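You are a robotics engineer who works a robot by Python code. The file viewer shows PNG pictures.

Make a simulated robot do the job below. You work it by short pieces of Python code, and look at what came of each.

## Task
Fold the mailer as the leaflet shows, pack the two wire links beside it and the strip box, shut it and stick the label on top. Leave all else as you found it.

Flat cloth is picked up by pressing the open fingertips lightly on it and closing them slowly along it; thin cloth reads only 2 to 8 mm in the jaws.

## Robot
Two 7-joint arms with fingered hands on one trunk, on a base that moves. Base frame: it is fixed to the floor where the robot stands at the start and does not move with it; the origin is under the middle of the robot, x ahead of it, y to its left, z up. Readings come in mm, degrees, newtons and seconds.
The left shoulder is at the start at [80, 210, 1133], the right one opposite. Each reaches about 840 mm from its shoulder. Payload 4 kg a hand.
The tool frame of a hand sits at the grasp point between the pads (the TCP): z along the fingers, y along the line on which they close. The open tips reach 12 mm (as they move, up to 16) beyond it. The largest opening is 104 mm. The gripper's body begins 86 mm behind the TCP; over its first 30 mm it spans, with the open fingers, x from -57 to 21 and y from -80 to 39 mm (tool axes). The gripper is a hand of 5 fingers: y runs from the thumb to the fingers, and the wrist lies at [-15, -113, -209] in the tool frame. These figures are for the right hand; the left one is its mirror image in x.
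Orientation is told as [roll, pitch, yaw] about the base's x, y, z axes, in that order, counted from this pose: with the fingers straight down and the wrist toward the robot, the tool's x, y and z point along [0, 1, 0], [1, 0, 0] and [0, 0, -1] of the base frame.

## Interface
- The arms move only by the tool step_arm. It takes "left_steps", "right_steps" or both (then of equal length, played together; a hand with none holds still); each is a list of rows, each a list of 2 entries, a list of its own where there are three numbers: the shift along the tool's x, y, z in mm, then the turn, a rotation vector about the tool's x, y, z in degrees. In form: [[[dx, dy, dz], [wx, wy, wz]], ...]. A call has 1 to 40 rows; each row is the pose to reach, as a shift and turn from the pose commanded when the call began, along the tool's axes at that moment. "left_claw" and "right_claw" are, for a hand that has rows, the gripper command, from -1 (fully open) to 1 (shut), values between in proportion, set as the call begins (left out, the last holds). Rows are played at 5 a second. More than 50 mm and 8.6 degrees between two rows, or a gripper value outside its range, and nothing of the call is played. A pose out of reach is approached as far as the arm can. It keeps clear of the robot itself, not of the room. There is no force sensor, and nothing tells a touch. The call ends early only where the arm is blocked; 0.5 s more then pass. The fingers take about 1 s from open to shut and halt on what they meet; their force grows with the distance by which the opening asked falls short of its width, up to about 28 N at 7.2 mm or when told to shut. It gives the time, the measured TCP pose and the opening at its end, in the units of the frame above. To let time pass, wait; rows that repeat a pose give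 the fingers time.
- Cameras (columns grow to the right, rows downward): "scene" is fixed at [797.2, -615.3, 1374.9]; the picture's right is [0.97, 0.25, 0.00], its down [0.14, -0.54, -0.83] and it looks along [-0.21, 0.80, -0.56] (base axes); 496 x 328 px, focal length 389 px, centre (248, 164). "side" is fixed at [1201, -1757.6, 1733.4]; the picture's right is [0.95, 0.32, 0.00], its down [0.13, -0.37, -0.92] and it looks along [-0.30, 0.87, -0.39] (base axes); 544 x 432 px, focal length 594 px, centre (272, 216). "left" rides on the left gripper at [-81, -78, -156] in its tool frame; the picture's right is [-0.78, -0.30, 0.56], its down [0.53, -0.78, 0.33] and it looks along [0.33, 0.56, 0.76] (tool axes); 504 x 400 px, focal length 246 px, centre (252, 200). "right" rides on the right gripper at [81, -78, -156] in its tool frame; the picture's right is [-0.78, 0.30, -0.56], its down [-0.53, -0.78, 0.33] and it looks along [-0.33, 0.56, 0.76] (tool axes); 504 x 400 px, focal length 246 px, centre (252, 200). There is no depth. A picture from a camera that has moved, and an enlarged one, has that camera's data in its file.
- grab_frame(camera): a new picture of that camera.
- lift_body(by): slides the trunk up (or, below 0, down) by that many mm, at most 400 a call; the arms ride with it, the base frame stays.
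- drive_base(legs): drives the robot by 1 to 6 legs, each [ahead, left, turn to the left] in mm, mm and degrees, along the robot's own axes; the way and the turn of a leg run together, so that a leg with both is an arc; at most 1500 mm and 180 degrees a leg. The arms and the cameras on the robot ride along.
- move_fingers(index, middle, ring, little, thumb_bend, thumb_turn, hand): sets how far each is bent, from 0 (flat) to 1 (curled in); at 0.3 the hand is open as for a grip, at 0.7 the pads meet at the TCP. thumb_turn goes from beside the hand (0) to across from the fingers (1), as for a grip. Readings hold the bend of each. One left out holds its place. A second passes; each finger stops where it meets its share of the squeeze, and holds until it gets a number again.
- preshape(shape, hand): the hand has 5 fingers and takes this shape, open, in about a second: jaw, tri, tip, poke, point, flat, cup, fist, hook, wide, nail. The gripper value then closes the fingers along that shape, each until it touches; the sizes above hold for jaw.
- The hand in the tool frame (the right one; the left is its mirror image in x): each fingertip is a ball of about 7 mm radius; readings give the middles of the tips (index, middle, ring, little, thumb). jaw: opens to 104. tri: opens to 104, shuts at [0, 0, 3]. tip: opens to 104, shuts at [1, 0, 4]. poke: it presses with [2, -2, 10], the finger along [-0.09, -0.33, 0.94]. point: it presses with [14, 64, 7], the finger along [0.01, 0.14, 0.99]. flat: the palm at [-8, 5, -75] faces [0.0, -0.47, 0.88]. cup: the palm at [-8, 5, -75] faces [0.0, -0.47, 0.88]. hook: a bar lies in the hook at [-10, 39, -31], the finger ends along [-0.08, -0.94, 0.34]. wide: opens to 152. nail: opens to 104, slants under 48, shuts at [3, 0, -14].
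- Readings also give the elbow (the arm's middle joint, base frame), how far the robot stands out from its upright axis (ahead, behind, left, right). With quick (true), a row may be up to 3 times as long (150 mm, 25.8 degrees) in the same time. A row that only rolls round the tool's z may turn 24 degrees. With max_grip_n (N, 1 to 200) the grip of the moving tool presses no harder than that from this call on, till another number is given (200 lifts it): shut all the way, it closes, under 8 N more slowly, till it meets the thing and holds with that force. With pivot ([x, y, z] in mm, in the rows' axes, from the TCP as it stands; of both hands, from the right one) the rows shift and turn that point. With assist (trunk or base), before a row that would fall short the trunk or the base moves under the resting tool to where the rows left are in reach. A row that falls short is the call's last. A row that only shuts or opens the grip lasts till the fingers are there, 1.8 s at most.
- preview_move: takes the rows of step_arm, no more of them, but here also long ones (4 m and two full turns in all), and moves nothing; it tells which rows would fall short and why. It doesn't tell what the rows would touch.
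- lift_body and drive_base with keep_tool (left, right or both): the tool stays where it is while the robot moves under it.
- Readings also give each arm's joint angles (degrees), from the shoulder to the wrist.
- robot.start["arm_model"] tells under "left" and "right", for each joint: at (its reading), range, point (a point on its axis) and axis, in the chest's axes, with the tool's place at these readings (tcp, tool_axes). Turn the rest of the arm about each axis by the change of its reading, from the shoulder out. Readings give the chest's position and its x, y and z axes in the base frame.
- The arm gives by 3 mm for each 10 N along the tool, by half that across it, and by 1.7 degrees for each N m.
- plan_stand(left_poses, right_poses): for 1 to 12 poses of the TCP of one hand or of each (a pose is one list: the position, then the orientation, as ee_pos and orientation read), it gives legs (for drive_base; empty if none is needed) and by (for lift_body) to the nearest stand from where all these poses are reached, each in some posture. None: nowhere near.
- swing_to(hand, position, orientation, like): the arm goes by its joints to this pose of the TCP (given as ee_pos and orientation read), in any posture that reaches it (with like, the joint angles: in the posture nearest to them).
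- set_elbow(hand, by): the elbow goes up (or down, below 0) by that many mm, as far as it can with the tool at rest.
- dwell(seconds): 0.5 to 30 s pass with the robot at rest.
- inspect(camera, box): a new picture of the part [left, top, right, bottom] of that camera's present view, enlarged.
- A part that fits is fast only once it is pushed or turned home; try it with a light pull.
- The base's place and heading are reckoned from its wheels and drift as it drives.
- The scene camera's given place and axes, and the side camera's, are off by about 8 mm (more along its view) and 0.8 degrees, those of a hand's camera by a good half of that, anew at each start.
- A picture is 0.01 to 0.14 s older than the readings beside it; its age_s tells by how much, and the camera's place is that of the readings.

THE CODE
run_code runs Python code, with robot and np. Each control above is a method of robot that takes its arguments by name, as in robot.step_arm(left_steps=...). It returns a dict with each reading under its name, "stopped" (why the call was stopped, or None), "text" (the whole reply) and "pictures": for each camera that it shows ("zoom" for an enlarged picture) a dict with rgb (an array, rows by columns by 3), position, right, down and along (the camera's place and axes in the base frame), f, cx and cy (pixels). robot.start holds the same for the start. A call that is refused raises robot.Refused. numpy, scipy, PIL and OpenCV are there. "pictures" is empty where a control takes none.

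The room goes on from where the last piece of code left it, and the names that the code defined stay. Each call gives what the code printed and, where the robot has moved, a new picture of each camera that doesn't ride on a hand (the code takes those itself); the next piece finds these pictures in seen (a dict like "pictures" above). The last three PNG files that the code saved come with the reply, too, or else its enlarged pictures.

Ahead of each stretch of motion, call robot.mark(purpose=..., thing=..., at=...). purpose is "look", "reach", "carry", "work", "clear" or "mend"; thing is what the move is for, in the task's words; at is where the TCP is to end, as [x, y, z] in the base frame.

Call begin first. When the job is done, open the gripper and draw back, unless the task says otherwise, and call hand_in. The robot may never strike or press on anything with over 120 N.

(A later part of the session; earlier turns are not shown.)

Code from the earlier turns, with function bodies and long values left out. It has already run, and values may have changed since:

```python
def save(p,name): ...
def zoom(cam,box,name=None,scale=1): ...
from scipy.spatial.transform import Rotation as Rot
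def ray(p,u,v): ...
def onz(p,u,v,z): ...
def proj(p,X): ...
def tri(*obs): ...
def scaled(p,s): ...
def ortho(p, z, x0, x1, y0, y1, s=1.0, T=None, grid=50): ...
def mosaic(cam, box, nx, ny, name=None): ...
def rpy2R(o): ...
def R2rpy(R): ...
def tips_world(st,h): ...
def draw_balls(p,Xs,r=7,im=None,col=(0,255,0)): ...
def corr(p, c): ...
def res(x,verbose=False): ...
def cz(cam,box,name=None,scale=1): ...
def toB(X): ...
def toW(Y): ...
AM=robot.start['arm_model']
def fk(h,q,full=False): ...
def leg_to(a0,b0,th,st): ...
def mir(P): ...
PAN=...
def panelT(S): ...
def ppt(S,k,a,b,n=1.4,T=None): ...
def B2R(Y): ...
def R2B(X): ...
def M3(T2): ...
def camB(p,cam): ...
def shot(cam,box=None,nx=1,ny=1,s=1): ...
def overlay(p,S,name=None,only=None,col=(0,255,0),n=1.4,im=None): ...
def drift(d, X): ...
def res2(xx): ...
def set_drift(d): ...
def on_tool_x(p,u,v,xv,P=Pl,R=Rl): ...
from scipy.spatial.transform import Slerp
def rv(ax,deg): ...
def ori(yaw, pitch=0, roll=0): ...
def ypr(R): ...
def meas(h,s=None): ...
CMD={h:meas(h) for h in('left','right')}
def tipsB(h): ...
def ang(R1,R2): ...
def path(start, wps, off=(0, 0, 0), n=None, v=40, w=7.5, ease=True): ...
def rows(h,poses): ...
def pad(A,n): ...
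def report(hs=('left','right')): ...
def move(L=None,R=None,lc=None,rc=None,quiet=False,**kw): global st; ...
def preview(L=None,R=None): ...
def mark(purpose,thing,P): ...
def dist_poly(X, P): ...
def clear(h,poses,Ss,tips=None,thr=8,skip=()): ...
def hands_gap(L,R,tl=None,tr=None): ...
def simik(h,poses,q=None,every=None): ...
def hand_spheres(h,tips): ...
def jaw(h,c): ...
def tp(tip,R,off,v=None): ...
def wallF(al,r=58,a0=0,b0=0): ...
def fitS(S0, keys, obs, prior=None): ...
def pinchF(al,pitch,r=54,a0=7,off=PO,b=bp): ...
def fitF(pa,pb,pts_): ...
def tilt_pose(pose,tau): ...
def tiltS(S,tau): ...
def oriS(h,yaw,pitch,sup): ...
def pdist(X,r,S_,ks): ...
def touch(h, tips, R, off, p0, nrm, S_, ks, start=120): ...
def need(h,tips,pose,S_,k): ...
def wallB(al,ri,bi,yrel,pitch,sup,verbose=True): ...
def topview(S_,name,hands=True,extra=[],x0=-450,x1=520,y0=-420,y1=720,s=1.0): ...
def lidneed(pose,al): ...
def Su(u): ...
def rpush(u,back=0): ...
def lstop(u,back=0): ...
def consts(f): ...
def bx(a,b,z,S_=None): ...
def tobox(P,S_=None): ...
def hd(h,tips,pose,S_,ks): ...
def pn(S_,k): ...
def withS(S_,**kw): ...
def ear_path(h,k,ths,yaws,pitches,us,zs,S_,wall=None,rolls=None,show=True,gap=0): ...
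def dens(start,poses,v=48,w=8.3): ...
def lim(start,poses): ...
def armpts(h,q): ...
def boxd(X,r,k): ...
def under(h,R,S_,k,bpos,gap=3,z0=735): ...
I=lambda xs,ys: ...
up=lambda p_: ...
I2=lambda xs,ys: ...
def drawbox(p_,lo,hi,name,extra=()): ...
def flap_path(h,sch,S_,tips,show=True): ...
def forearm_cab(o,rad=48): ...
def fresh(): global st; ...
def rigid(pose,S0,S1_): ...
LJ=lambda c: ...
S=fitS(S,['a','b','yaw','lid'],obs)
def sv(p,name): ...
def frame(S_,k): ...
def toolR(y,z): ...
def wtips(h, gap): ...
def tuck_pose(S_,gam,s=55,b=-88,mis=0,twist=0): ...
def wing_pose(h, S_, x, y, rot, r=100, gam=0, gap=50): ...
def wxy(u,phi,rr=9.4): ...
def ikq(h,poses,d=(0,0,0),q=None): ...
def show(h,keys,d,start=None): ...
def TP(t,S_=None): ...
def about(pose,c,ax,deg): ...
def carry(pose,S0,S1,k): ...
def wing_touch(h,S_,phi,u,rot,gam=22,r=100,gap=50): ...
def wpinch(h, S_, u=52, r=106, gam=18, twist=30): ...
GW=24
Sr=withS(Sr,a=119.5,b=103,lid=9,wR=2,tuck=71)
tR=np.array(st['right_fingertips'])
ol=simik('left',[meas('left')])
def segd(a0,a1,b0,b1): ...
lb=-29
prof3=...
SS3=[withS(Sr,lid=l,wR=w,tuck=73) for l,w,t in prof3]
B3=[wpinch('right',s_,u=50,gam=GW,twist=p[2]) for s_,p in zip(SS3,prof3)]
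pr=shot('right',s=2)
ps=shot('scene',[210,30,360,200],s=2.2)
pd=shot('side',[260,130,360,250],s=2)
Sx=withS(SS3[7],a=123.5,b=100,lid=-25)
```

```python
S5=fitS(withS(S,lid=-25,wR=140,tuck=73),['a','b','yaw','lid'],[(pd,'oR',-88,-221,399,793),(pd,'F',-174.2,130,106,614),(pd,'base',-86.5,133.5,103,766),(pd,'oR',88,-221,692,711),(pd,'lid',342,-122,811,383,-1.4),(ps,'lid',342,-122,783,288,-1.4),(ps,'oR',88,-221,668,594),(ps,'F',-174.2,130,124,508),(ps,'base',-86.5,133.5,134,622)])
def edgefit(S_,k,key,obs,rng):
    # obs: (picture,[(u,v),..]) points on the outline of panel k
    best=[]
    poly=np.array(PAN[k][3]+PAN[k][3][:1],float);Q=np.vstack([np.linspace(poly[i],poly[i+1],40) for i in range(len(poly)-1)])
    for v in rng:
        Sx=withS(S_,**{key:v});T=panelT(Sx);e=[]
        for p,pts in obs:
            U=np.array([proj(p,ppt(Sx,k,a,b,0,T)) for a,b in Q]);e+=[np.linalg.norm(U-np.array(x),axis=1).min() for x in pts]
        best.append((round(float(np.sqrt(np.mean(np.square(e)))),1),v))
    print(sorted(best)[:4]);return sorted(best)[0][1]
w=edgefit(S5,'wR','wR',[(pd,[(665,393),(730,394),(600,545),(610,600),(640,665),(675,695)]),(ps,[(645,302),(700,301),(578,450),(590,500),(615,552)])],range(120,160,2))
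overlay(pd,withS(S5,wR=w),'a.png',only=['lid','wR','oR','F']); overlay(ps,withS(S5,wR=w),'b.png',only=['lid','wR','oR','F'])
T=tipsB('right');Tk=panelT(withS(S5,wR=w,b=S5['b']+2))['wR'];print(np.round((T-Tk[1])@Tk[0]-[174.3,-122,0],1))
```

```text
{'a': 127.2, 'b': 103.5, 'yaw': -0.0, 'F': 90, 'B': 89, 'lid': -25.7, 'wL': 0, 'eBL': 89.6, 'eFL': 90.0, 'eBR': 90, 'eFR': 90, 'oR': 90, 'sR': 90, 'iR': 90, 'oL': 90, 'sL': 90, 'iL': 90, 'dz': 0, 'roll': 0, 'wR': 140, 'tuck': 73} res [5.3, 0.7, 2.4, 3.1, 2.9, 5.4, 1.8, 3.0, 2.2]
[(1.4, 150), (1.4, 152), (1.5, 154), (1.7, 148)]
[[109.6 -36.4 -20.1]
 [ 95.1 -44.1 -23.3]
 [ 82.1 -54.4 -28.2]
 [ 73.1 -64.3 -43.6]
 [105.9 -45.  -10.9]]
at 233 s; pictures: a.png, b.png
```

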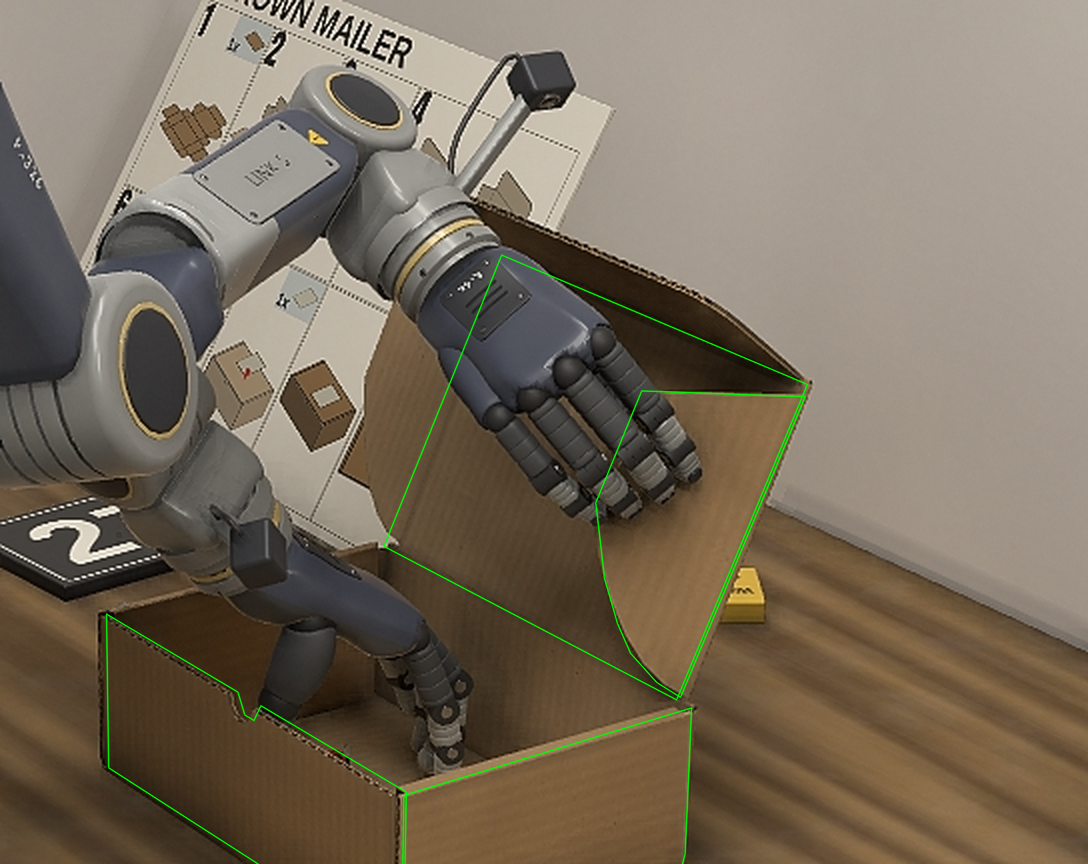

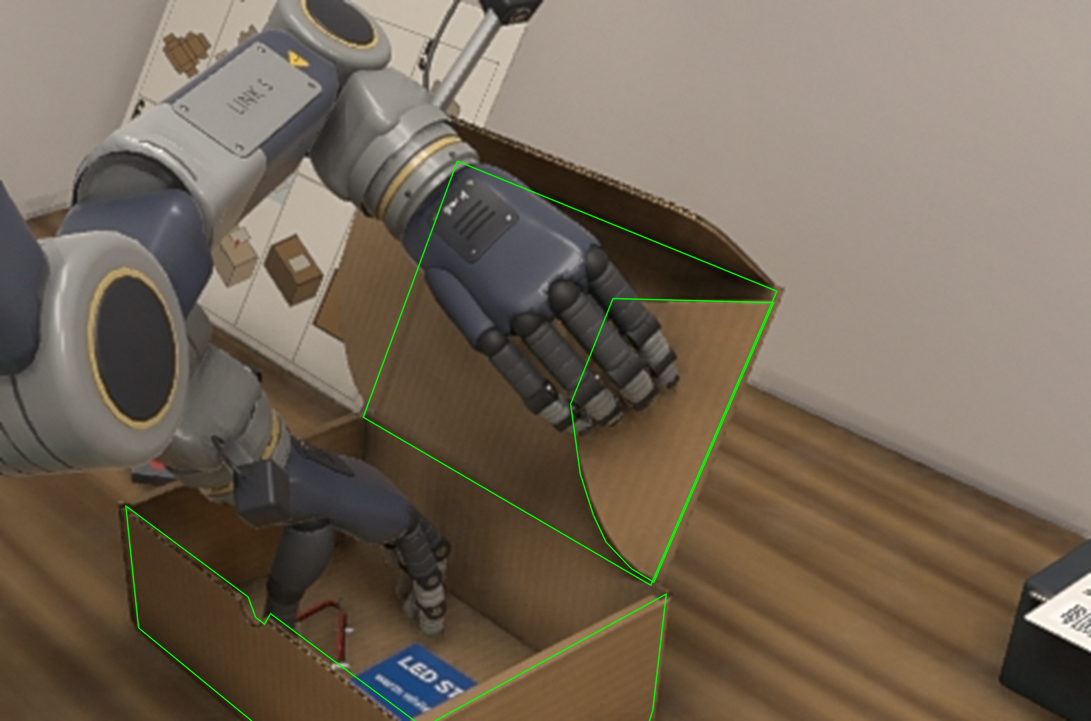

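```python
pl=shot('left',s=2)
overlay(pl,withS(S5,wR=130),'a.png',only=['base','lid','wR','iR','F','B'])
z=shot('side',[270,215,340,270],s=2); overlay(z,withS(S5,wR=130),'b.png',only=['lid','wR','oR','F'])
z2=shot('side',[295,170,355,232],s=2); im=overlay(z2,withS(S5,wR=130),'c.png',only=['wR'])
print([np.round(proj(z2,t)).tolist() for t in tipsB('right')])
```

```text
[[606.0, 340.0], [554.0, 381.0], [493.0, 412.0], [428.0, 427.0], [580.0, 343.0]]
at 233 s; pictures: a.png, b.png, c.png
```

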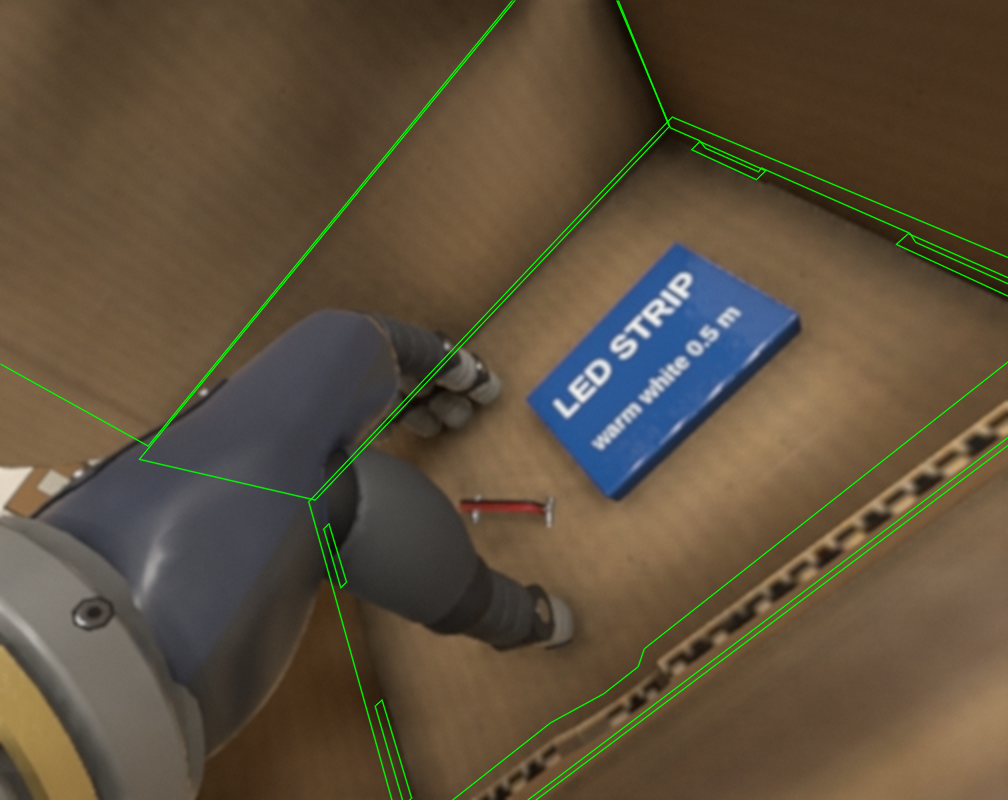

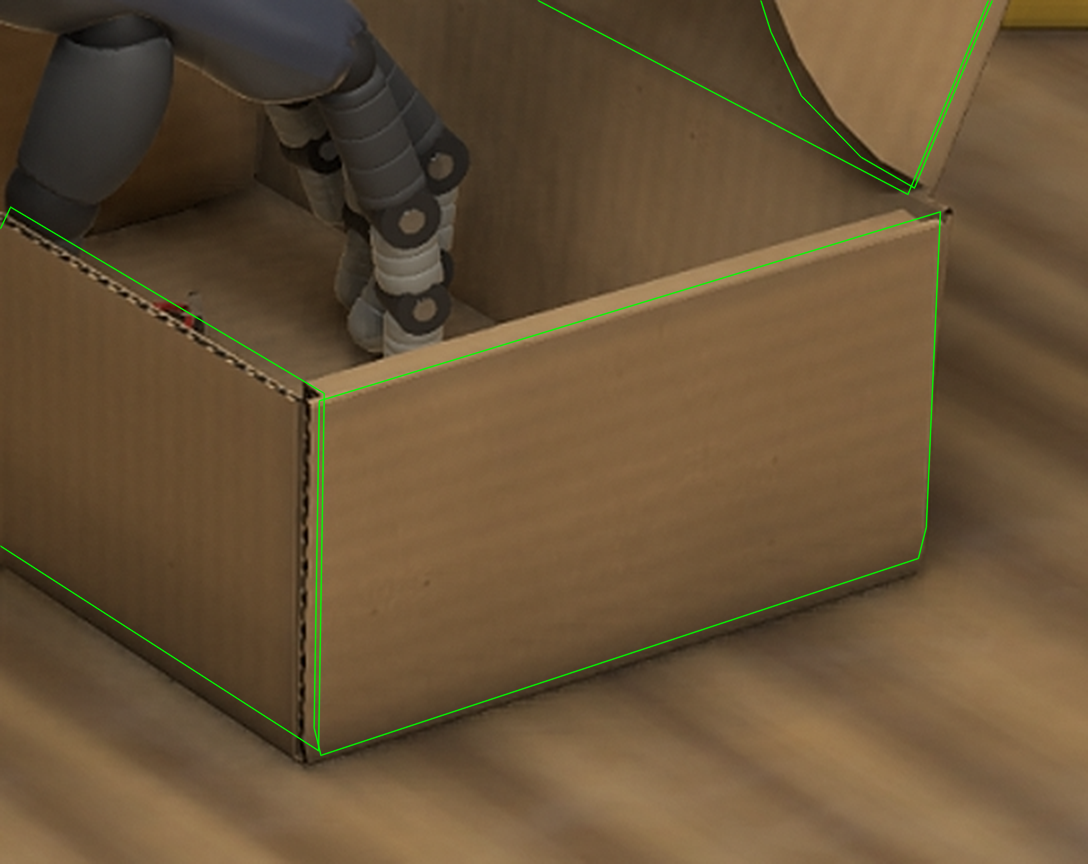

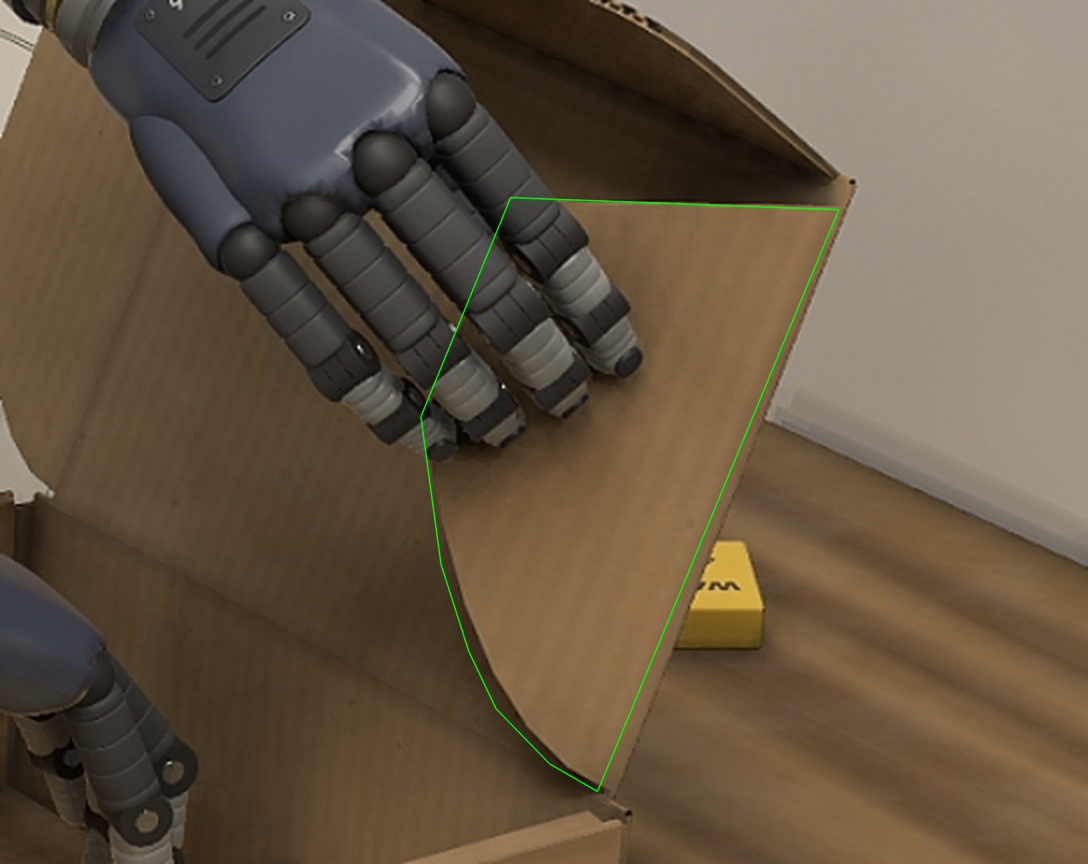

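```python
Sh=withS(S5,a=124.5,b=103.5,yaw=-0.3,B=87.5,lid=-24.3,wR=132,tuck=74)
T=tipsB('right');Tk=panelT(Sh)['wR'];print(np.round((T-Tk[1])@Tk[0]-[174.3,-122,0],1))
for dl in (0,-4,4):
    E=[carry(CMD['right'],Sh,withS(Sh,wR=132+d,lid=Sh['lid']+dl*d/12),'wR') for d in (6,12)]
    o=ikq('right',E); print(dl,np.round(o[-1][0]),round(o[-1][3],3),np.round(o[-1][1]),np.round(o[-1][2]),round(segd(o[-1][1],o[-1][2],ol[0][1],ol[0][2])))
    clear('right',E[-1:],withS(Sh,wR=144,lid=Sh['lid']+dl),thr=30,skip=('wR',))
E=[carry(CMD['right'],Sh,withS(Sh,wR=132+d),'wR') for d in (6,12)]
preview(L=[CMD['left']],R=E)
```

```text
[[110.1 -42.2  -5.6]
 [ 95.5 -50.4  -6.3]
 [ 82.5 -61.7  -7.8]
 [ 73.4 -75.7 -19.5]
 [106.3 -47.5   5.8]]
0 [ -36.   47.  -22.   34.  -42. -112.  156.] 0.0 [ -55.   84. 1119.] [ 205.  232. 1084.] 114
right near: {'lid': (12.4, 'thumb_tip', 0), 'tuck': (-7.0, 'cuff', 0)}
-4 [ -37.   51.  -22.   27.  -40. -111.  155.] 0.0 [ -41.   91. 1134.] [ 220.  232. 1084.] 125
right near: {'lid': (12.4, 'thumb_tip', 0), 'tuck': (-7.0, 'cuff', 0)}
4 [ -35.   44.  -23.   40.  -44. -113.  159.] 0.0 [ -67.   78. 1106.] [ 190.  232. 1083.] 104
right near: {'lid': (12.4, 'thumb_tip', 0), 'tuck': (-7.0, 'cuff', 0)}
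every row is in reach
left fingertips at the last pose, as now bent (base frame): [[621.0, 166.0, 778.0], [607.0, 180.0, 779.0], [600.0, 193.0, 783.0], [589.0, 204.0, 799.0], [541.0, 107.0, 778.0]]
right fingertips at the last pose, as now bent (base frame): [[744.0, 164.0, 978.0], [731.0, 159.0, 967.0], [717.0, 153.0, 959.0], [702.0, 139.0, 960.0], [737.0, 175.0, 972.0]]
at 233 s; pictures: scene, side
```

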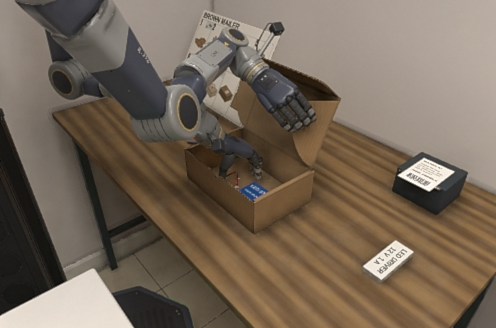

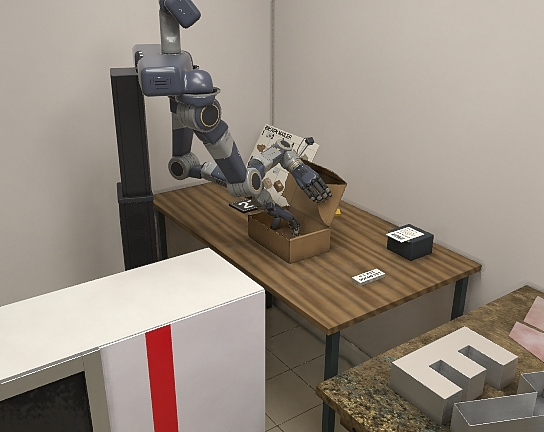

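```python
E=[(carry(CMD['right'],Sh,withS(Sh,wR=132+d),'wR')[0],carry(CMD['right'],Sh,withS(Sh,wR=132+d*0.55),'wR')[1]) for d in (6.5,13)]
clear('right',E[-1:],withS(Sh,wR=145),thr=30,skip=('wR',))
ok=move(L=[CMD['left']],R=E)
z2=shot('side',[280,150,360,270],s=2); pl=shot('left',s=2)
overlay(z2,withS(Sh,wR=145),'a.png',only=['wR','lid','oR','F']); overlay(pl,withS(Sh,wR=145),'b.png',only=['base','lid','iR','F','B'])
T=tipsB('right');Tk=panelT(withS(Sh,wR=145))['wR'];print(np.round((T-Tk[1])@Tk[0]-[174.3,-122,0],1))
```

```text
right near: {'lid': (12.0, 'thumb_tip', 0), 'tuck': (2.1, 'cuff', 0)}
left P [125.3 130.5 793.9] ypr [-12.6   0.6  -0.2] err [ 4.2 -2.  10.4] 0.7 gap 88.5 q [-32.0, 2.0, -12.0, 78.0, -34.0, -59.0, 64.0] elbow [-114.9  442.6 1037.4]
right P [237.6  20.  977.2] ypr [-109.7   18.9   38.9] err [ 0.6 -3.3  3.5] 0.8 gap 1.4 q [-33.0, 43.0, -24.0, 44.0, -43.0, -111.0, 152.0] elbow [ -66.8   69.5 1103.5]
t 233.5 stopped None chest z 1336.5
[[111.7 -40.9  -4.2]
 [ 95.4 -48.3  -6.3]
 [ 83.6 -59.5  -7.8]
 [ 75.1 -72.7 -20.7]
 [108.  -47.5   6.6]]
at 233 s; pictures: scene, side, a.png, b.png
```

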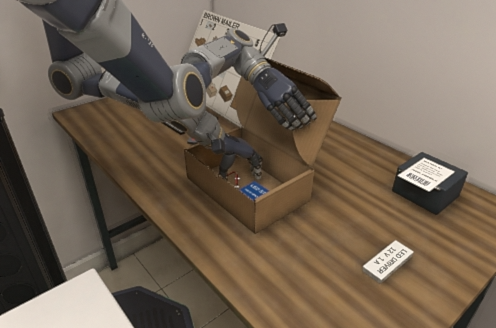

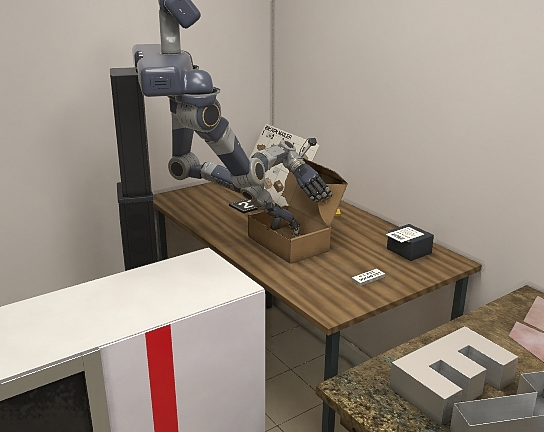

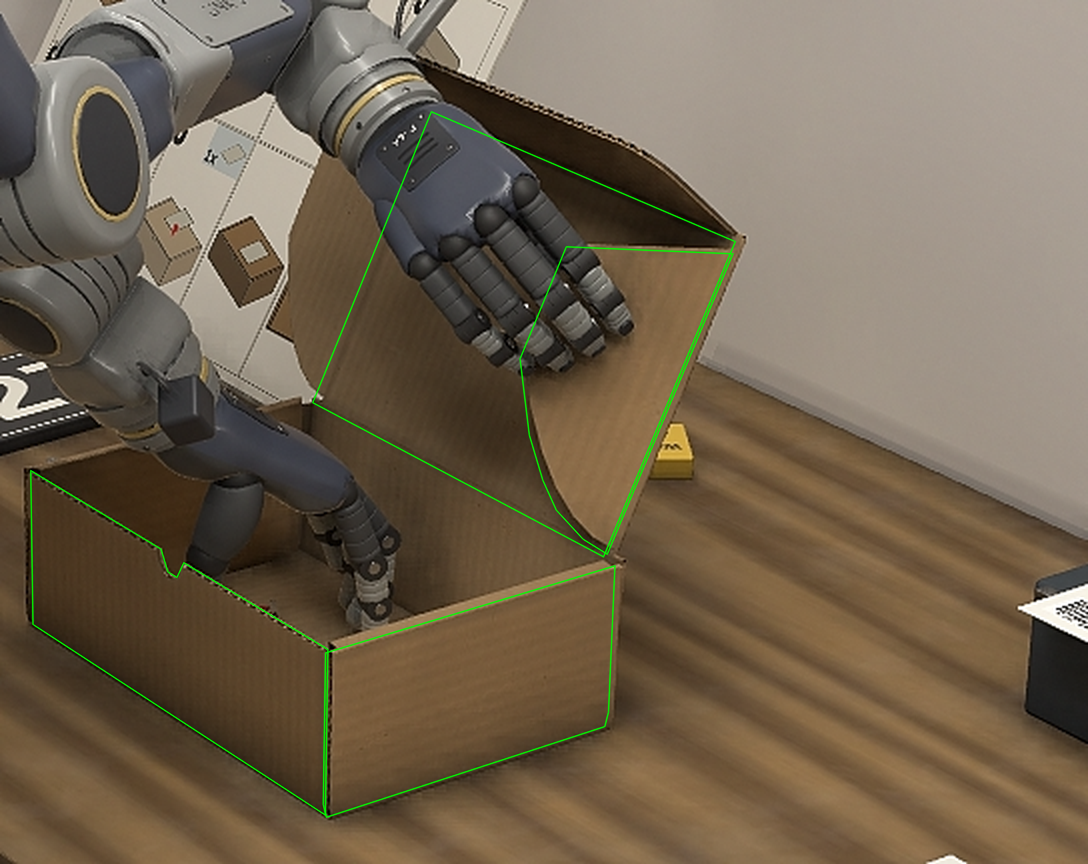

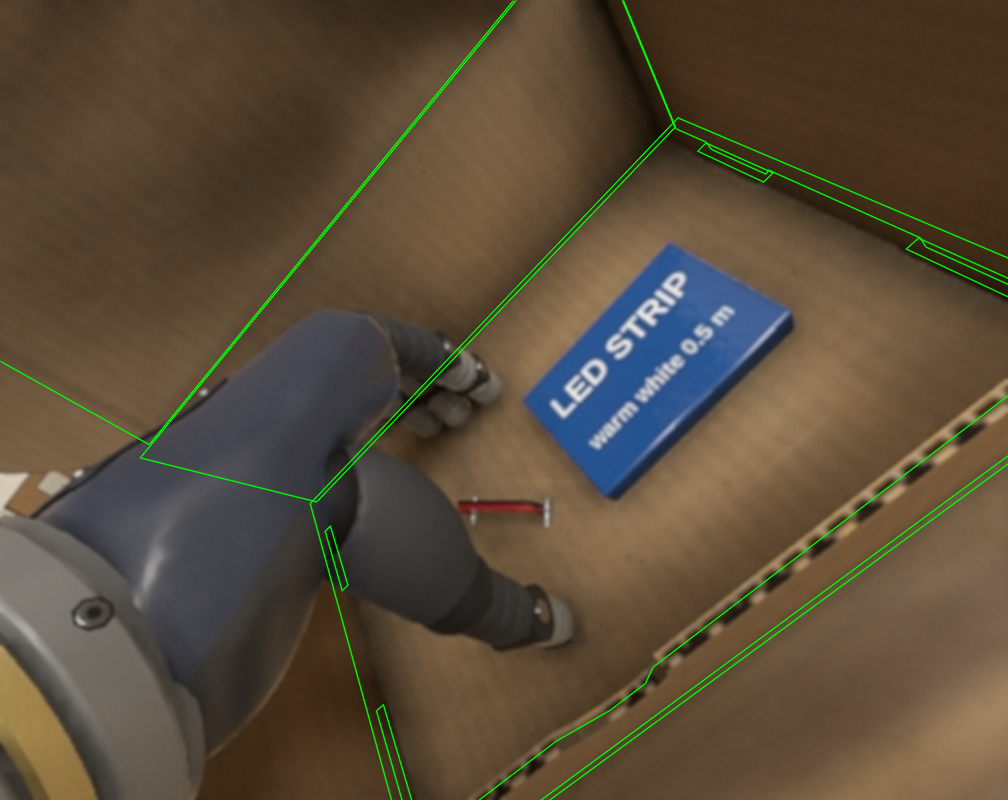

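```python
Sh=withS(Sh,a=125.5,b=104.5,yaw=0.4,lid=-24.8,wR=141)
T=tipsB('right');Tk=panelT(Sh)['wR'];print(np.round((T-Tk[1])@Tk[0]-[174.3,-122,0],1)[[0,1,4]])
m0=meas('right')
pf=[(-25,133),(-25,125),(-25,117),(-23,109),(-19,101),(-14,94)]
SSb=[withS(Sh,lid=l,wR=w,B=88.5) for l,w in pf];E=[carry(m0,Sh,s_,'wR') for s_ in SSb]
E=dens(CMD['right'],E)
hands_gap([meas('left')]*len(E),E); o=simik('right',E,every=2); print([round(segd(x[1],x[2],ol[0][1],ol[0][2])) for x in o])
eu=-frame(SSb[-1],'wR')[1]
F_=[(E[-1][0]+eu*d,E[-1][1]) for d in (0,6,25,48,62)]
clear('right',F_,SSb[-1],tips=wtips('right',44),thr=20); hands_gap([meas('left')]*len(F_),F_,None,wtips('right',44)); o=simik('right',E+F_,every=20)
print(np.round(tobox(F_[-1][0],Sh)),ypr(F_[-1][1]))
```

```text
[[110.5 -41.1  -5.1]
 [ 94.1 -48.5  -6.4]
 [106.9 -46.7   6.2]]
hands (66.7, 'wrist', 'wrist', 4)
right 0 q [-27.0, 35.0, -28.0, 59.0, -44.0, -108.0, 144.0] elb [ -98.    45.7 1081.2] wr [ 157.   202.9 1107.3] e 0.001
right 2 q [-16.0, 24.0, -30.0, 80.0, -42.0, -96.0, 129.0] elb [-150.3   17.9 1055.8] wr [ 108.4  150.9 1131.6] e 0.0
right 4 q [-7.0, 13.0, -30.0, 93.0, -40.0, -80.0, 119.0] elb [-208.5   13.8 1040.5] wr [  62.7  103.  1135. ] e 0.0
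right 6 q [-1.0, 4.0, -28.0, 100.0, -37.0, -66.0, 112.0] elb [-253.6   24.4 1036.2] wr [  29.5   70.2 1126.5] e 0.0
right 7 q [2.0, 0.0, -26.0, 102.0, -34.0, -58.0, 107.0] elb [-274.4   33.1 1036.5] wr [  13.7   54.2 1119.8] e 0.0
[106, 112, 124, 137, 144, 151, 157, 165]
right near: {'wR': (19.1, 'index_tip', 0)}
hands (75.4, 'cam', 'cuff', 2)
right 0 q [-27.0, 35.0, -28.0, 59.0, -44.0, -108.0, 144.0] elb [ -98.    45.7 1081.2] wr [ 157.   202.9 1107.3] e 0.001
right 12 q [2.0, -12.0, -24.0, 114.0, -36.0, -57.0, 103.0] elb [-332.9   58.  1046.8] wr [ -45.9   58.1 1136.3] e 0.0
[  11. -115. 1000.] [-82.6  -5.8  48. ]
at 233 s; pictures: none, as the robot has not moved
```

```python
ok=move(L=[CMD['left']],R=E,quiet=True)
mark('clear','right wing of the mailer lid',F_[-1][0])
ok=ok and move(L=[CMD['left']],R=F_,rc=0.42)
pr=shot('right',s=2); pd=shot('side',[270,130,360,270],s=2); pl=shot('left',s=2)
Sx=withS(Sh,lid=-12,wR=92,B=88.5)
overlay(pr,Sx,'a.png',only=['tuck','lid','wR','sR','iR']); overlay(pd,Sx,'b.png',only=['tuck','lid','wR','oR','F']); overlay(pl,Sx,'c.png',only=['base','lid','iR','F','B'])
```

```text
left P [125.2 130.7 793.9] ypr [-12.7   0.6  -0.4] err [ 4.  -1.8 10.4] 0.8 gap 88.6 q [-32.0, 2.0, -12.0, 78.0, -33.0, -59.0, 64.0] elbow [-113.8  438.7 1034.8]
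right P [136.9  -8.  999.5] ypr [-82.7  -6.   48.1] err [-0.8  2.5 -0.9] 0.2 gap 42.9 q [-2.0, -12.0, -22.0, 115.0, -37.0, -58.0, 104.0] elbow [-336.    52.5 1046. ]
t 238.2 stopped None chest z 1337.2
at 238 s; pictures: scene, side, a.png, b.png, c.png
```

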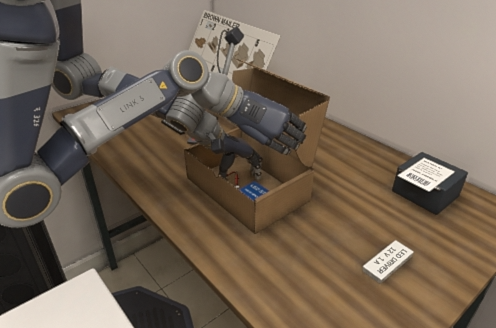

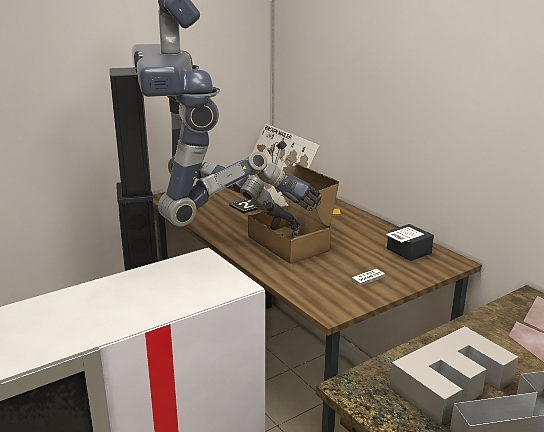

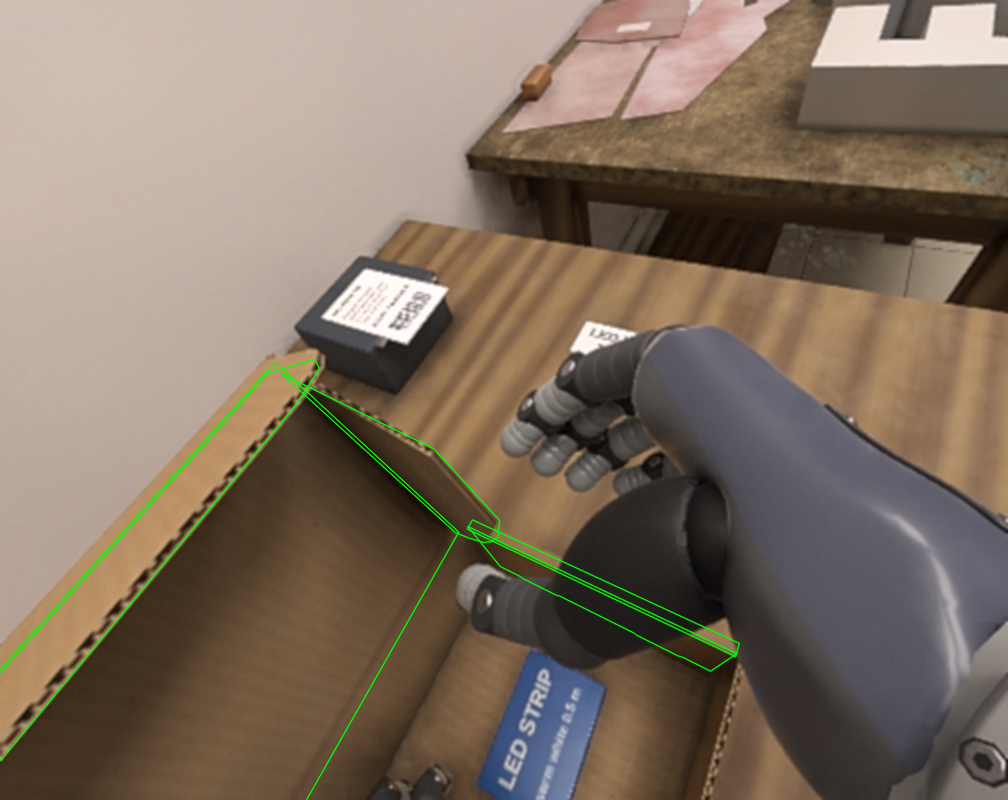

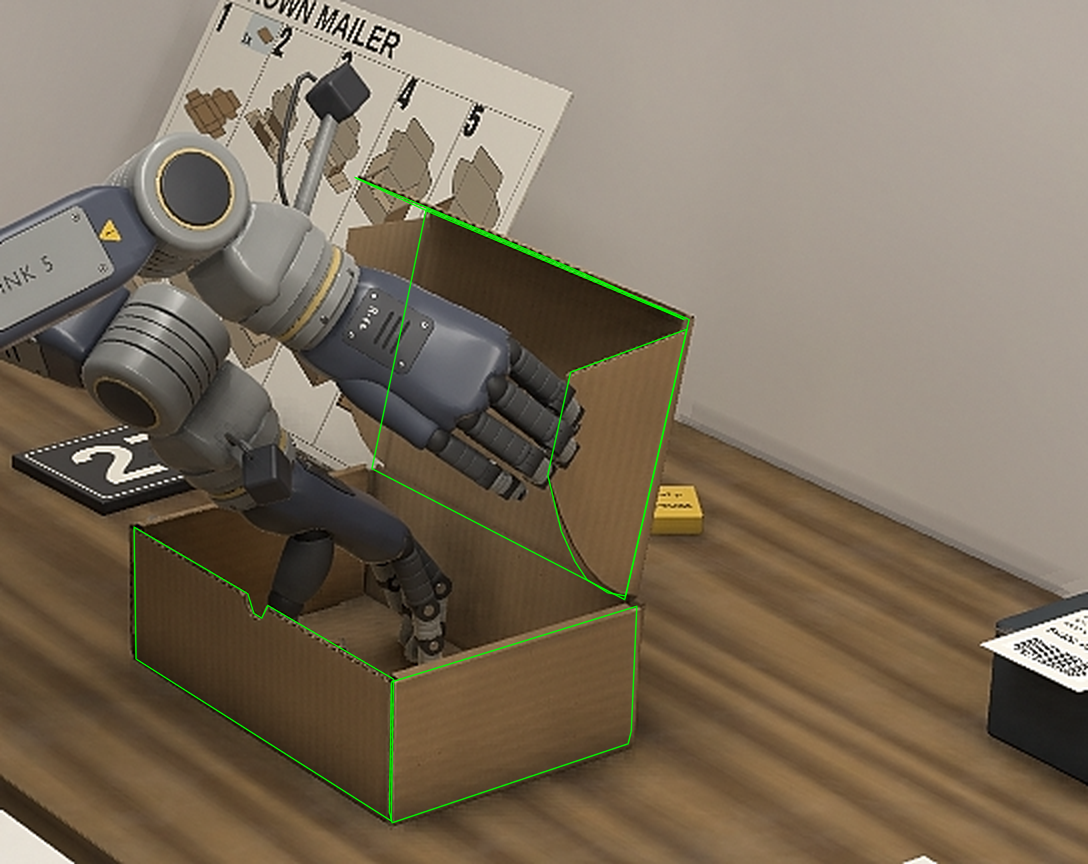

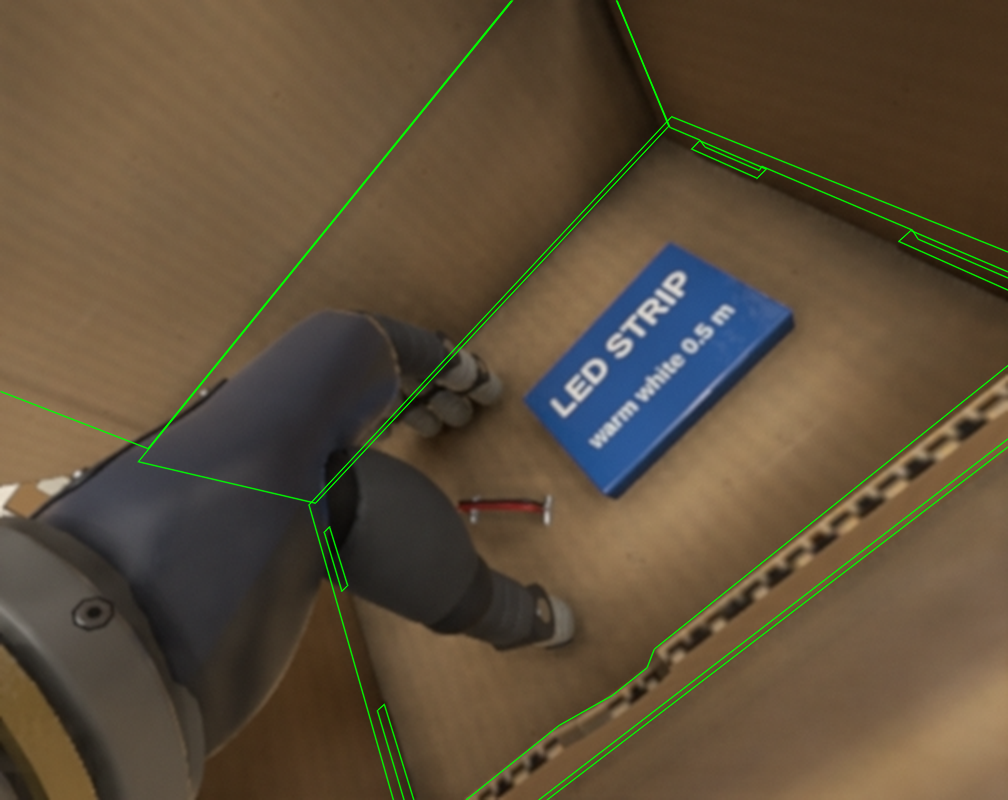

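```python
zr=shot('right',[120,160,300,303],s=2); sv(zr,'a.png')
overlay(zr,Sx,'b.png',only=['lid','wR','sR'])
```

```text
at 238 s; pictures: a.png, b.png
```

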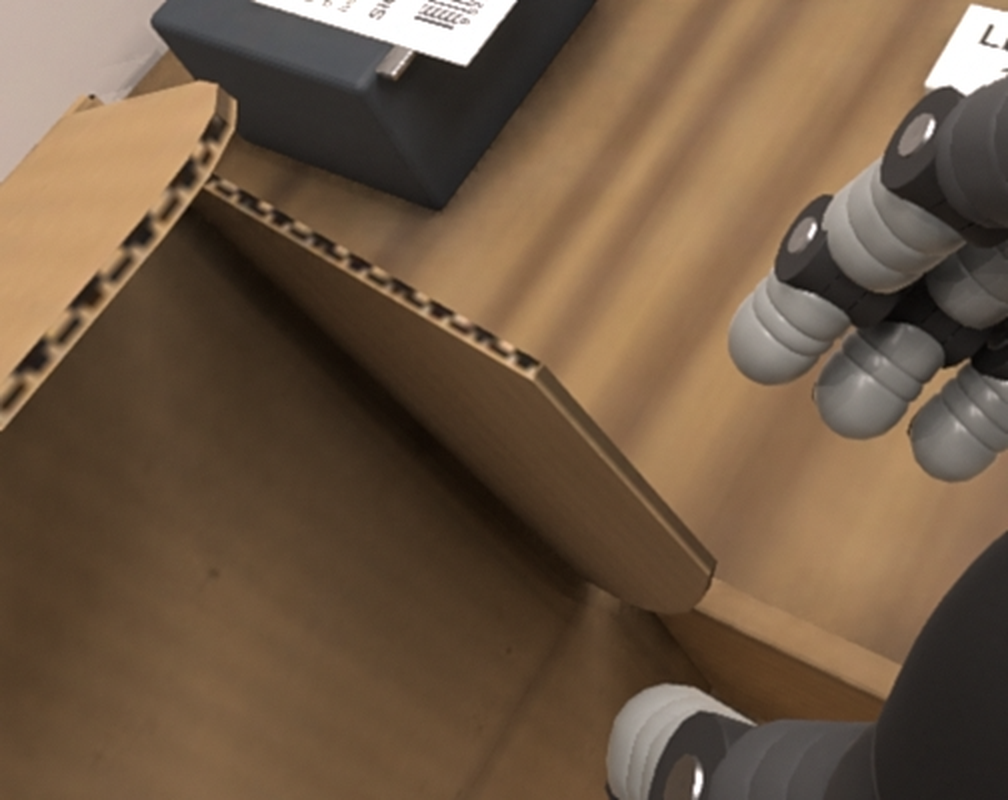

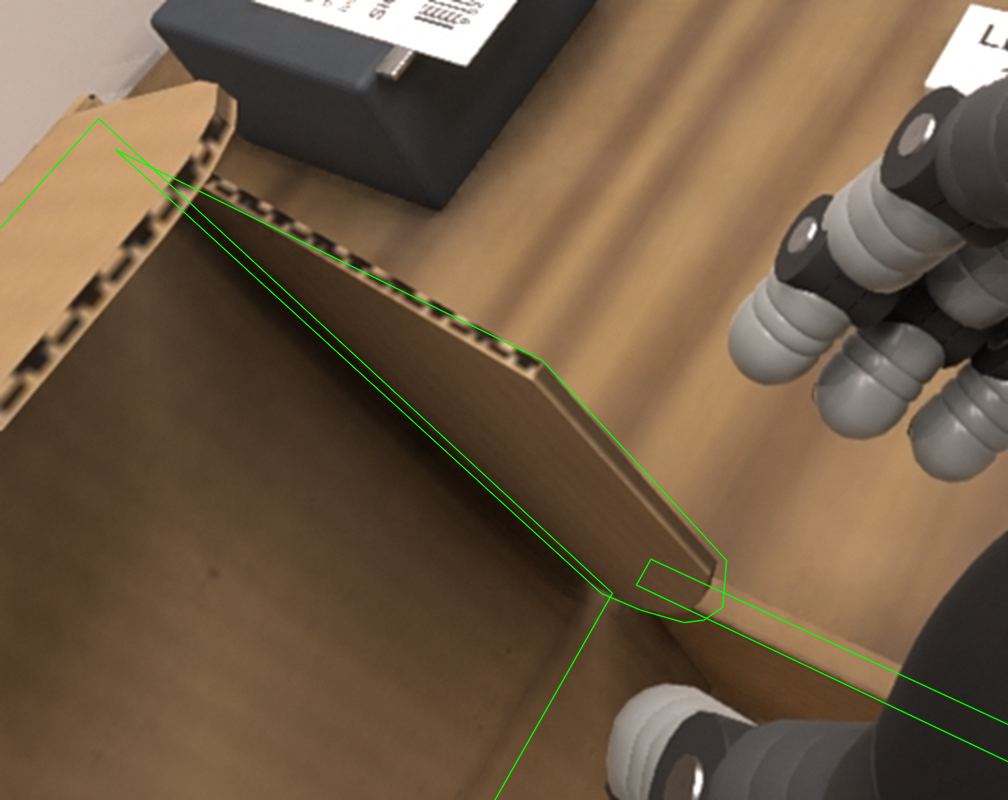

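```python
Sr=withS(Sh,a=124.5,b=105,yaw=0.2,B=88.5,lid=-12.5,wR=95,wL=0,tuck=74); S=withS(Sr,a=125.5,b=103.5)
RpinR=ori(10); pinR=(bx(-1,-30,783.5,Sr),RpinR)
t88R=wtips('right',88)
print([np.round(tobox(pinR[0]+RpinR@t,Sr)).tolist() for t in t88R])
for nm_,(u,v) in dict(a=(668,243),b=(793,312),c=(612,492),d=(523,399),linkA0=(548,510),linkA1=(473,508)).items(): print(nm_,np.round(tobox(onz(pl,u,v,795 if len(nm_)==1 else 784.5),Sr)))
clear('right',[(pinR[0]+[0,0,z],RpinR) for z in (10,30,60,90,120)],Sr,tips=t88R,thr=25,skip=('base','table'))
rgL=np.array(AM['left']['range'])
for gam in (24,34):
  for lb in (-12,-26):
    pf=[(-12,0,26),(-12,20,30),(-12,45,30),((lb-12)/2,70,12),(lb,95,-5),(lb,115,-15),(lb,130,-20),(lb,143,-22)]
    SSl=[withS(Sr,lid=l,wL=w) for l,w,t in pf];Bl=[wpinch('left',s_,u=50,gam=gam,twist=p[2]) for s_,p in zip(SSl,pf)]
    cur=CMD['left'];q=None;print('gam',gam,'lid',lb)
    for b_,p in zip([(bx(0,60,900,Sr),ori(-13))]+Bl,[0]+pf):
        pp=path(cur,[b_]);o=ikq('left',pp,q=q);q=o[-1][0];cur=b_
        if p and p[1] in (0,45,95,115,130,143): print('  ',p,np.round(q).astype(int).tolist(),round(o[-1][3],3),np.round(o[-1][1]),np.round(o[-1][2]))
```

```text
[[49.0, -15.0, 780.0], [51.0, -32.0, 780.0], [55.0, -49.0, 783.0], [59.0, -63.0, 796.0], [-52.0, -39.0, 780.0]]
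a [ 28. -83. 795.]
b [-26. -86. 795.]
c [-30.  -7. 795.]
d [ 24.  -2. 795.]
linkA0 [-14.  18. 784.]
linkA1 [ 10.  46. 784.]
right near: {'F': (23.3, 'thumb', 2), 'B': (18.6, 'middle', 0), 'lid': (20.4, 'middle', 2)}
gam 24 lid -12
   (-12, 0, 26) [-10, -20, 16, 110, 24, -34, 59] 0.0 [-220.  485. 1062.] [  70.  407. 1087.]
   (-12, 45, 30) [31, -11, -65, 102, -67, -85, 147] 0.0 [-178.  436. 1044.] [   4.  204. 1103.]
   (-12, 95, -5) [-41, 14, -10, 84, -59, -115, 160] 0.003 [ -84.  387. 1041.] [  12.  109. 1101.]
   (-12, 115, -15) [-61, 25, 20, 70, -70, -115, 163] 0.001 [-103.  322. 1057.] [  39.   59. 1095.]
   (-12, 130, -20) [-63, 37, 34, 54, -80, -115, 170] 0.001 [-103.  263. 1088.] [  73.   20. 1087.]
   (-12, 143, -22) [-57, 51, 51, 33, -93, -115, 172] 0.179 [ -79.  208. 1138.] [ 116.  -13. 1076.]
gam 24 lid -26
   (-12, 0, 26) [-10, -20, 16, 110, 24, -34, 59] 0.0 [-220.  485. 1062.] [  70.  407. 1087.]
   (-12, 45, 30) [31, -11, -65, 102, -67, -85, 147] 0.0 [-178.  436. 1044.] [   4.  204. 1103.]
   (-26, 95, -5) [-39, 20, -1, 84, -53, -115, 144] 0.001 [ -68.  357. 1049.] [  74.  109. 1143.]
   (-26, 115, -15) [-53, 31, 20, 68, -65, -115, 148] 0.001 [ -78.  295. 1071.] [  99.   59. 1130.]
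   (-26, 130, -20) [-54, 43, 33, 50, -77, -115, 156] 0.001 [ -72.  243. 1106.] [ 130.   20. 1114.]
   (-26, 143, -22) [-48, 58, 56, 23, -98, -115, 172] 0.004 [ -36.  193. 1170.] [ 169.  -13. 1094.]
gam 34 lid -12
   (-12, 0, 26) [-8, -15, 14, 113, 14, -49, 61] 0.0 [-199.  470. 1052.] [  84.  393. 1118.]
   (-12, 45, 30) [-11, 1, -28, 104, -52, -100, 139] 0.0 [-119.  445. 1037.] [  26.  200. 1132.]
   (-12, 95, -5) [-52, 17, 8, 86, -58, -115, 149] 0.001 [ -94.  366. 1044.] [  35.  109. 1130.]
   (-12, 115, -15) [-63, 28, 28, 72, -69, -115, 153] 0.001 [-106.  304. 1065.] [  62.   62. 1124.]
   (-12, 130, -20) [-63, 40, 39, 57, -78, -115, 161] 0.001 [-102.  251. 1097.] [  95.   25. 1116.]
   (-12, 143, -22) [-57, 53, 54, 38, -91, -115, 172] 0.015 [ -78.  202. 1146.] [ 137.   -5. 1106.]
gam 34 lid -26
   (-12, 0, 26) [-8, -15, 14, 113, 14, -49, 61] 0.0 [-199.  470. 1052.] [  84.  393. 1118.]
   (-12, 45, 30) [-11, 1, -28, 104, -52, -100, 139] 0.0 [-119.  445. 1037.] [  26.  200. 1132.]
   (-26, 95, -5) [-48, 25, 17, 83, -56, -115, 132] 0.001 [ -76.  325. 1058.] [ 104.  109. 1166.]
   (-26, 115, -15) [-55, 36, 30, 67, -67, -115, 139] 0.001 [ -79.  270. 1086.] [ 128.   62. 1153.]
   (-26, 130, -20) [-54, 47, 41, 50, -78, -115, 148] 0.001 [ -66.  225. 1123.] [ 158.   25. 1137.]
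   (-26, 143, -22) [-46, 61, 62, 24, -98, -115, 165] 0.001 [ -25.  186. 1186.] [ 197.   -5. 1117.]
at 238 s; pictures: none, as the robot has not moved
```

```python
gL=wpinch('left',Sr,u=50,gam=22,twist=26)
preL=(gL[0]+np.array([-6,50,0]),gL[1])
mL=meas('left');L0=(mL[0]+[0,0,4],mL[1])
slL=Slerp([0,1],Rot.from_matrix([L0[1],gL[1]]))
Lp=[L0]+path(L0,[(L0[0]+[0,2,40],L0[1],30),(bx(-5,50,905,Sr),slL(0.08).as_matrix(),42),(bx(5,150,950,Sr),slL(0.45).as_matrix(),42),(bx(60,228,972,Sr),slL(0.85).as_matrix(),38),preL+(28,)])
slR=Slerp([0,1],Rot.from_matrix([CMD['right'][1],RpinR]))
Rp_=path(CMD['right'],[(bx(-25,-105,990,Sr),slR(0.3).as_matrix()),(bx(-25,-55,945,Sr),slR(0.72).as_matrix()),(bx(-3,-31,880,Sr),RpinR,30),(bx(-1,-30,812,Sr),RpinR,32),(bx(-1,-30,795,Sr),RpinR,12),pinR+(6,)])
print(len(Lp),len(Rp_),ang(CMD['right'][1],RpinR),ang(L0[1],gL[1]))
n=max(len(Lp),len(Rp_));Lq=pad(Lp,n);Rq=pad(Rp_,n)
hands_gap(Lq,Rq,wtips('left',88),t88R)
clear('left',Lp[1:],Sr,tips=wtips('left',88),thr=20,skip=('base','table'));clear('right',Rp_,Sr,tips=t88R,thr=20,skip=('base','table'))
oL=simik('left',Lq,every=6);oR=simik('right',Rq,every=6)
print([round(segd(a[1],a[2],b[1],b[2])) for a,b in zip(oL,oR)])
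```

```text
14 19 99.62272421294051 76.4182819963738
hands (27.4, 'cam', 'thumb', 2)
left near: {'B': (17.1, 'little_tip', 0), 'lid': (18.5, 'middle', 0)}
right near: {'wR': (8.8, 'middle', 7), 'B': (18.4, 'middle', 18), 'lid': (19.9, 'middle', 14)}
left 0 q [-32.0, 2.0, -12.0, 78.0, -33.0, -59.0, 63.0] elb [-115.7  440.8 1037. ] wr [  16.   172.3 1005.9] e 0.0
left 6 q [-23.0, -23.0, -0.0, 120.0, -16.0, -57.0, 57.0] elb [-209.9  521.9 1067.8] wr [   3.9  319.  1127. ] e 0.0
left 12 q [-25.0, -34.0, 32.0, 115.0, 38.0, -30.0, 53.0] elb [-246.8  551.3 1096.7] wr [  40.1  461.5 1092.5] e 0.0
left 18 q [-26.0, -28.0, 35.0, 110.0, 40.0, -30.0, 54.0] elb [-228.2  535.  1080. ] wr [  62.7  459.  1081.9] e 0.0
right 0 q [-2.0, -15.0, -18.0, 117.0, -31.0, -54.0, 92.0] elb [-349.4   60.1 1052.6] wr [ -61.3   47.1 1137.8] e 0.0
right 6 q [-13.0, -16.0, -1.0, 118.0, -2.0, -52.0, 34.0] elb [-356.3   47.2 1054.1] wr [ -69.7   16.1 1139.4] e 0.0
right 12 q [-22.0, -2.0, 1.0, 100.0, 6.0, -60.0, -7.0] elb [-289.    35.  1038.6] wr [   5.9   38.5 1096.9] e 0.0
right 18 q [-22.0, -1.0, 1.0, 79.0, 8.0, -41.0, -13.0] elb [-282.8   35.  1038. ] wr [ 14.4  40.5 992.8] e 0.0
[198, 194, 195, 209, 240, 276, 312, 342, 370, 398, 419, 427, 424, 422, 424, 426, 428, 430, 431]
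at 238 s; pictures: none, as the robot has not moved
```

```python
Rp_=path(CMD['right'],[(bx(-28,-100,988,Sr),slR(0.3).as_matrix()),(bx(-28,-48,942,Sr),slR(0.72).as_matrix()),(bx(-3,-31,880,Sr),RpinR,30),(bx(-1,-30,812,Sr),RpinR,32),(bx(-1,-30,795,Sr),RpinR,12),pinR+(6,)])
n=max(len(Lp),len(Rp_));Lq=pad(Lp,n);Rq=pad(Rp_,n)
hands_gap(Lq,Rq,wtips('left',88),t88R);clear('right',Rp_,Sr,tips=t88R,thr=20,skip=('base','table'))
mark('reach','left wing of the mailer lid',gL[0])
ok=move(L=Lq[:6],R=Rq[:6],quiet=True)
ok=ok and move(L=Lq[6:],R=Rq[6:],lc=0.345,rc=-0.16)
pr=shot('right',s=2); pd=shot('side',[240,130,360,270],s=2); pl=shot('left',s=2)
overlay(pr,Sr,'a.png',only=['base','lid','iL','F','B']); overlay(pd,S,'b.png',only=['tuck','lid','wR','wL','oR','F']); overlay(pl,Sr,'c.png',only=['tuck','lid','wL','oL','sL'])
```

```text
hands (22.9, 'cam', 'thumb', 2)
right near: {'wR': (14.1, 'index_tip', 5), 'B': (18.4, 'middle', 18), 'lid': (19.9, 'middle', 14)}
left P [231.1 330.5 972.2] ypr [ 48.7 -25.  -59.5] err [-0.3  0.6 -1.3] 0.2 gap 49.5 q [-30.0, -30.0, 37.0, 110.0, 40.0, -28.0, 57.0] elbow [-226.9  544.5 1082.5]
right P [126.4  75.7 793.6] ypr [ 9.9  1.  -0.4] err [ 2.8  0.7 10.1] 1.1 gap 86.5 q [-20.0, -2.0, -1.0, 81.0, 7.0, -42.0, -12.0] elbow [-285.9   34.2 1036.7]
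t 244.3 stopped None chest z 1337.1
at 244 s; pictures: scene, side, a.png, b.png, c.png
```

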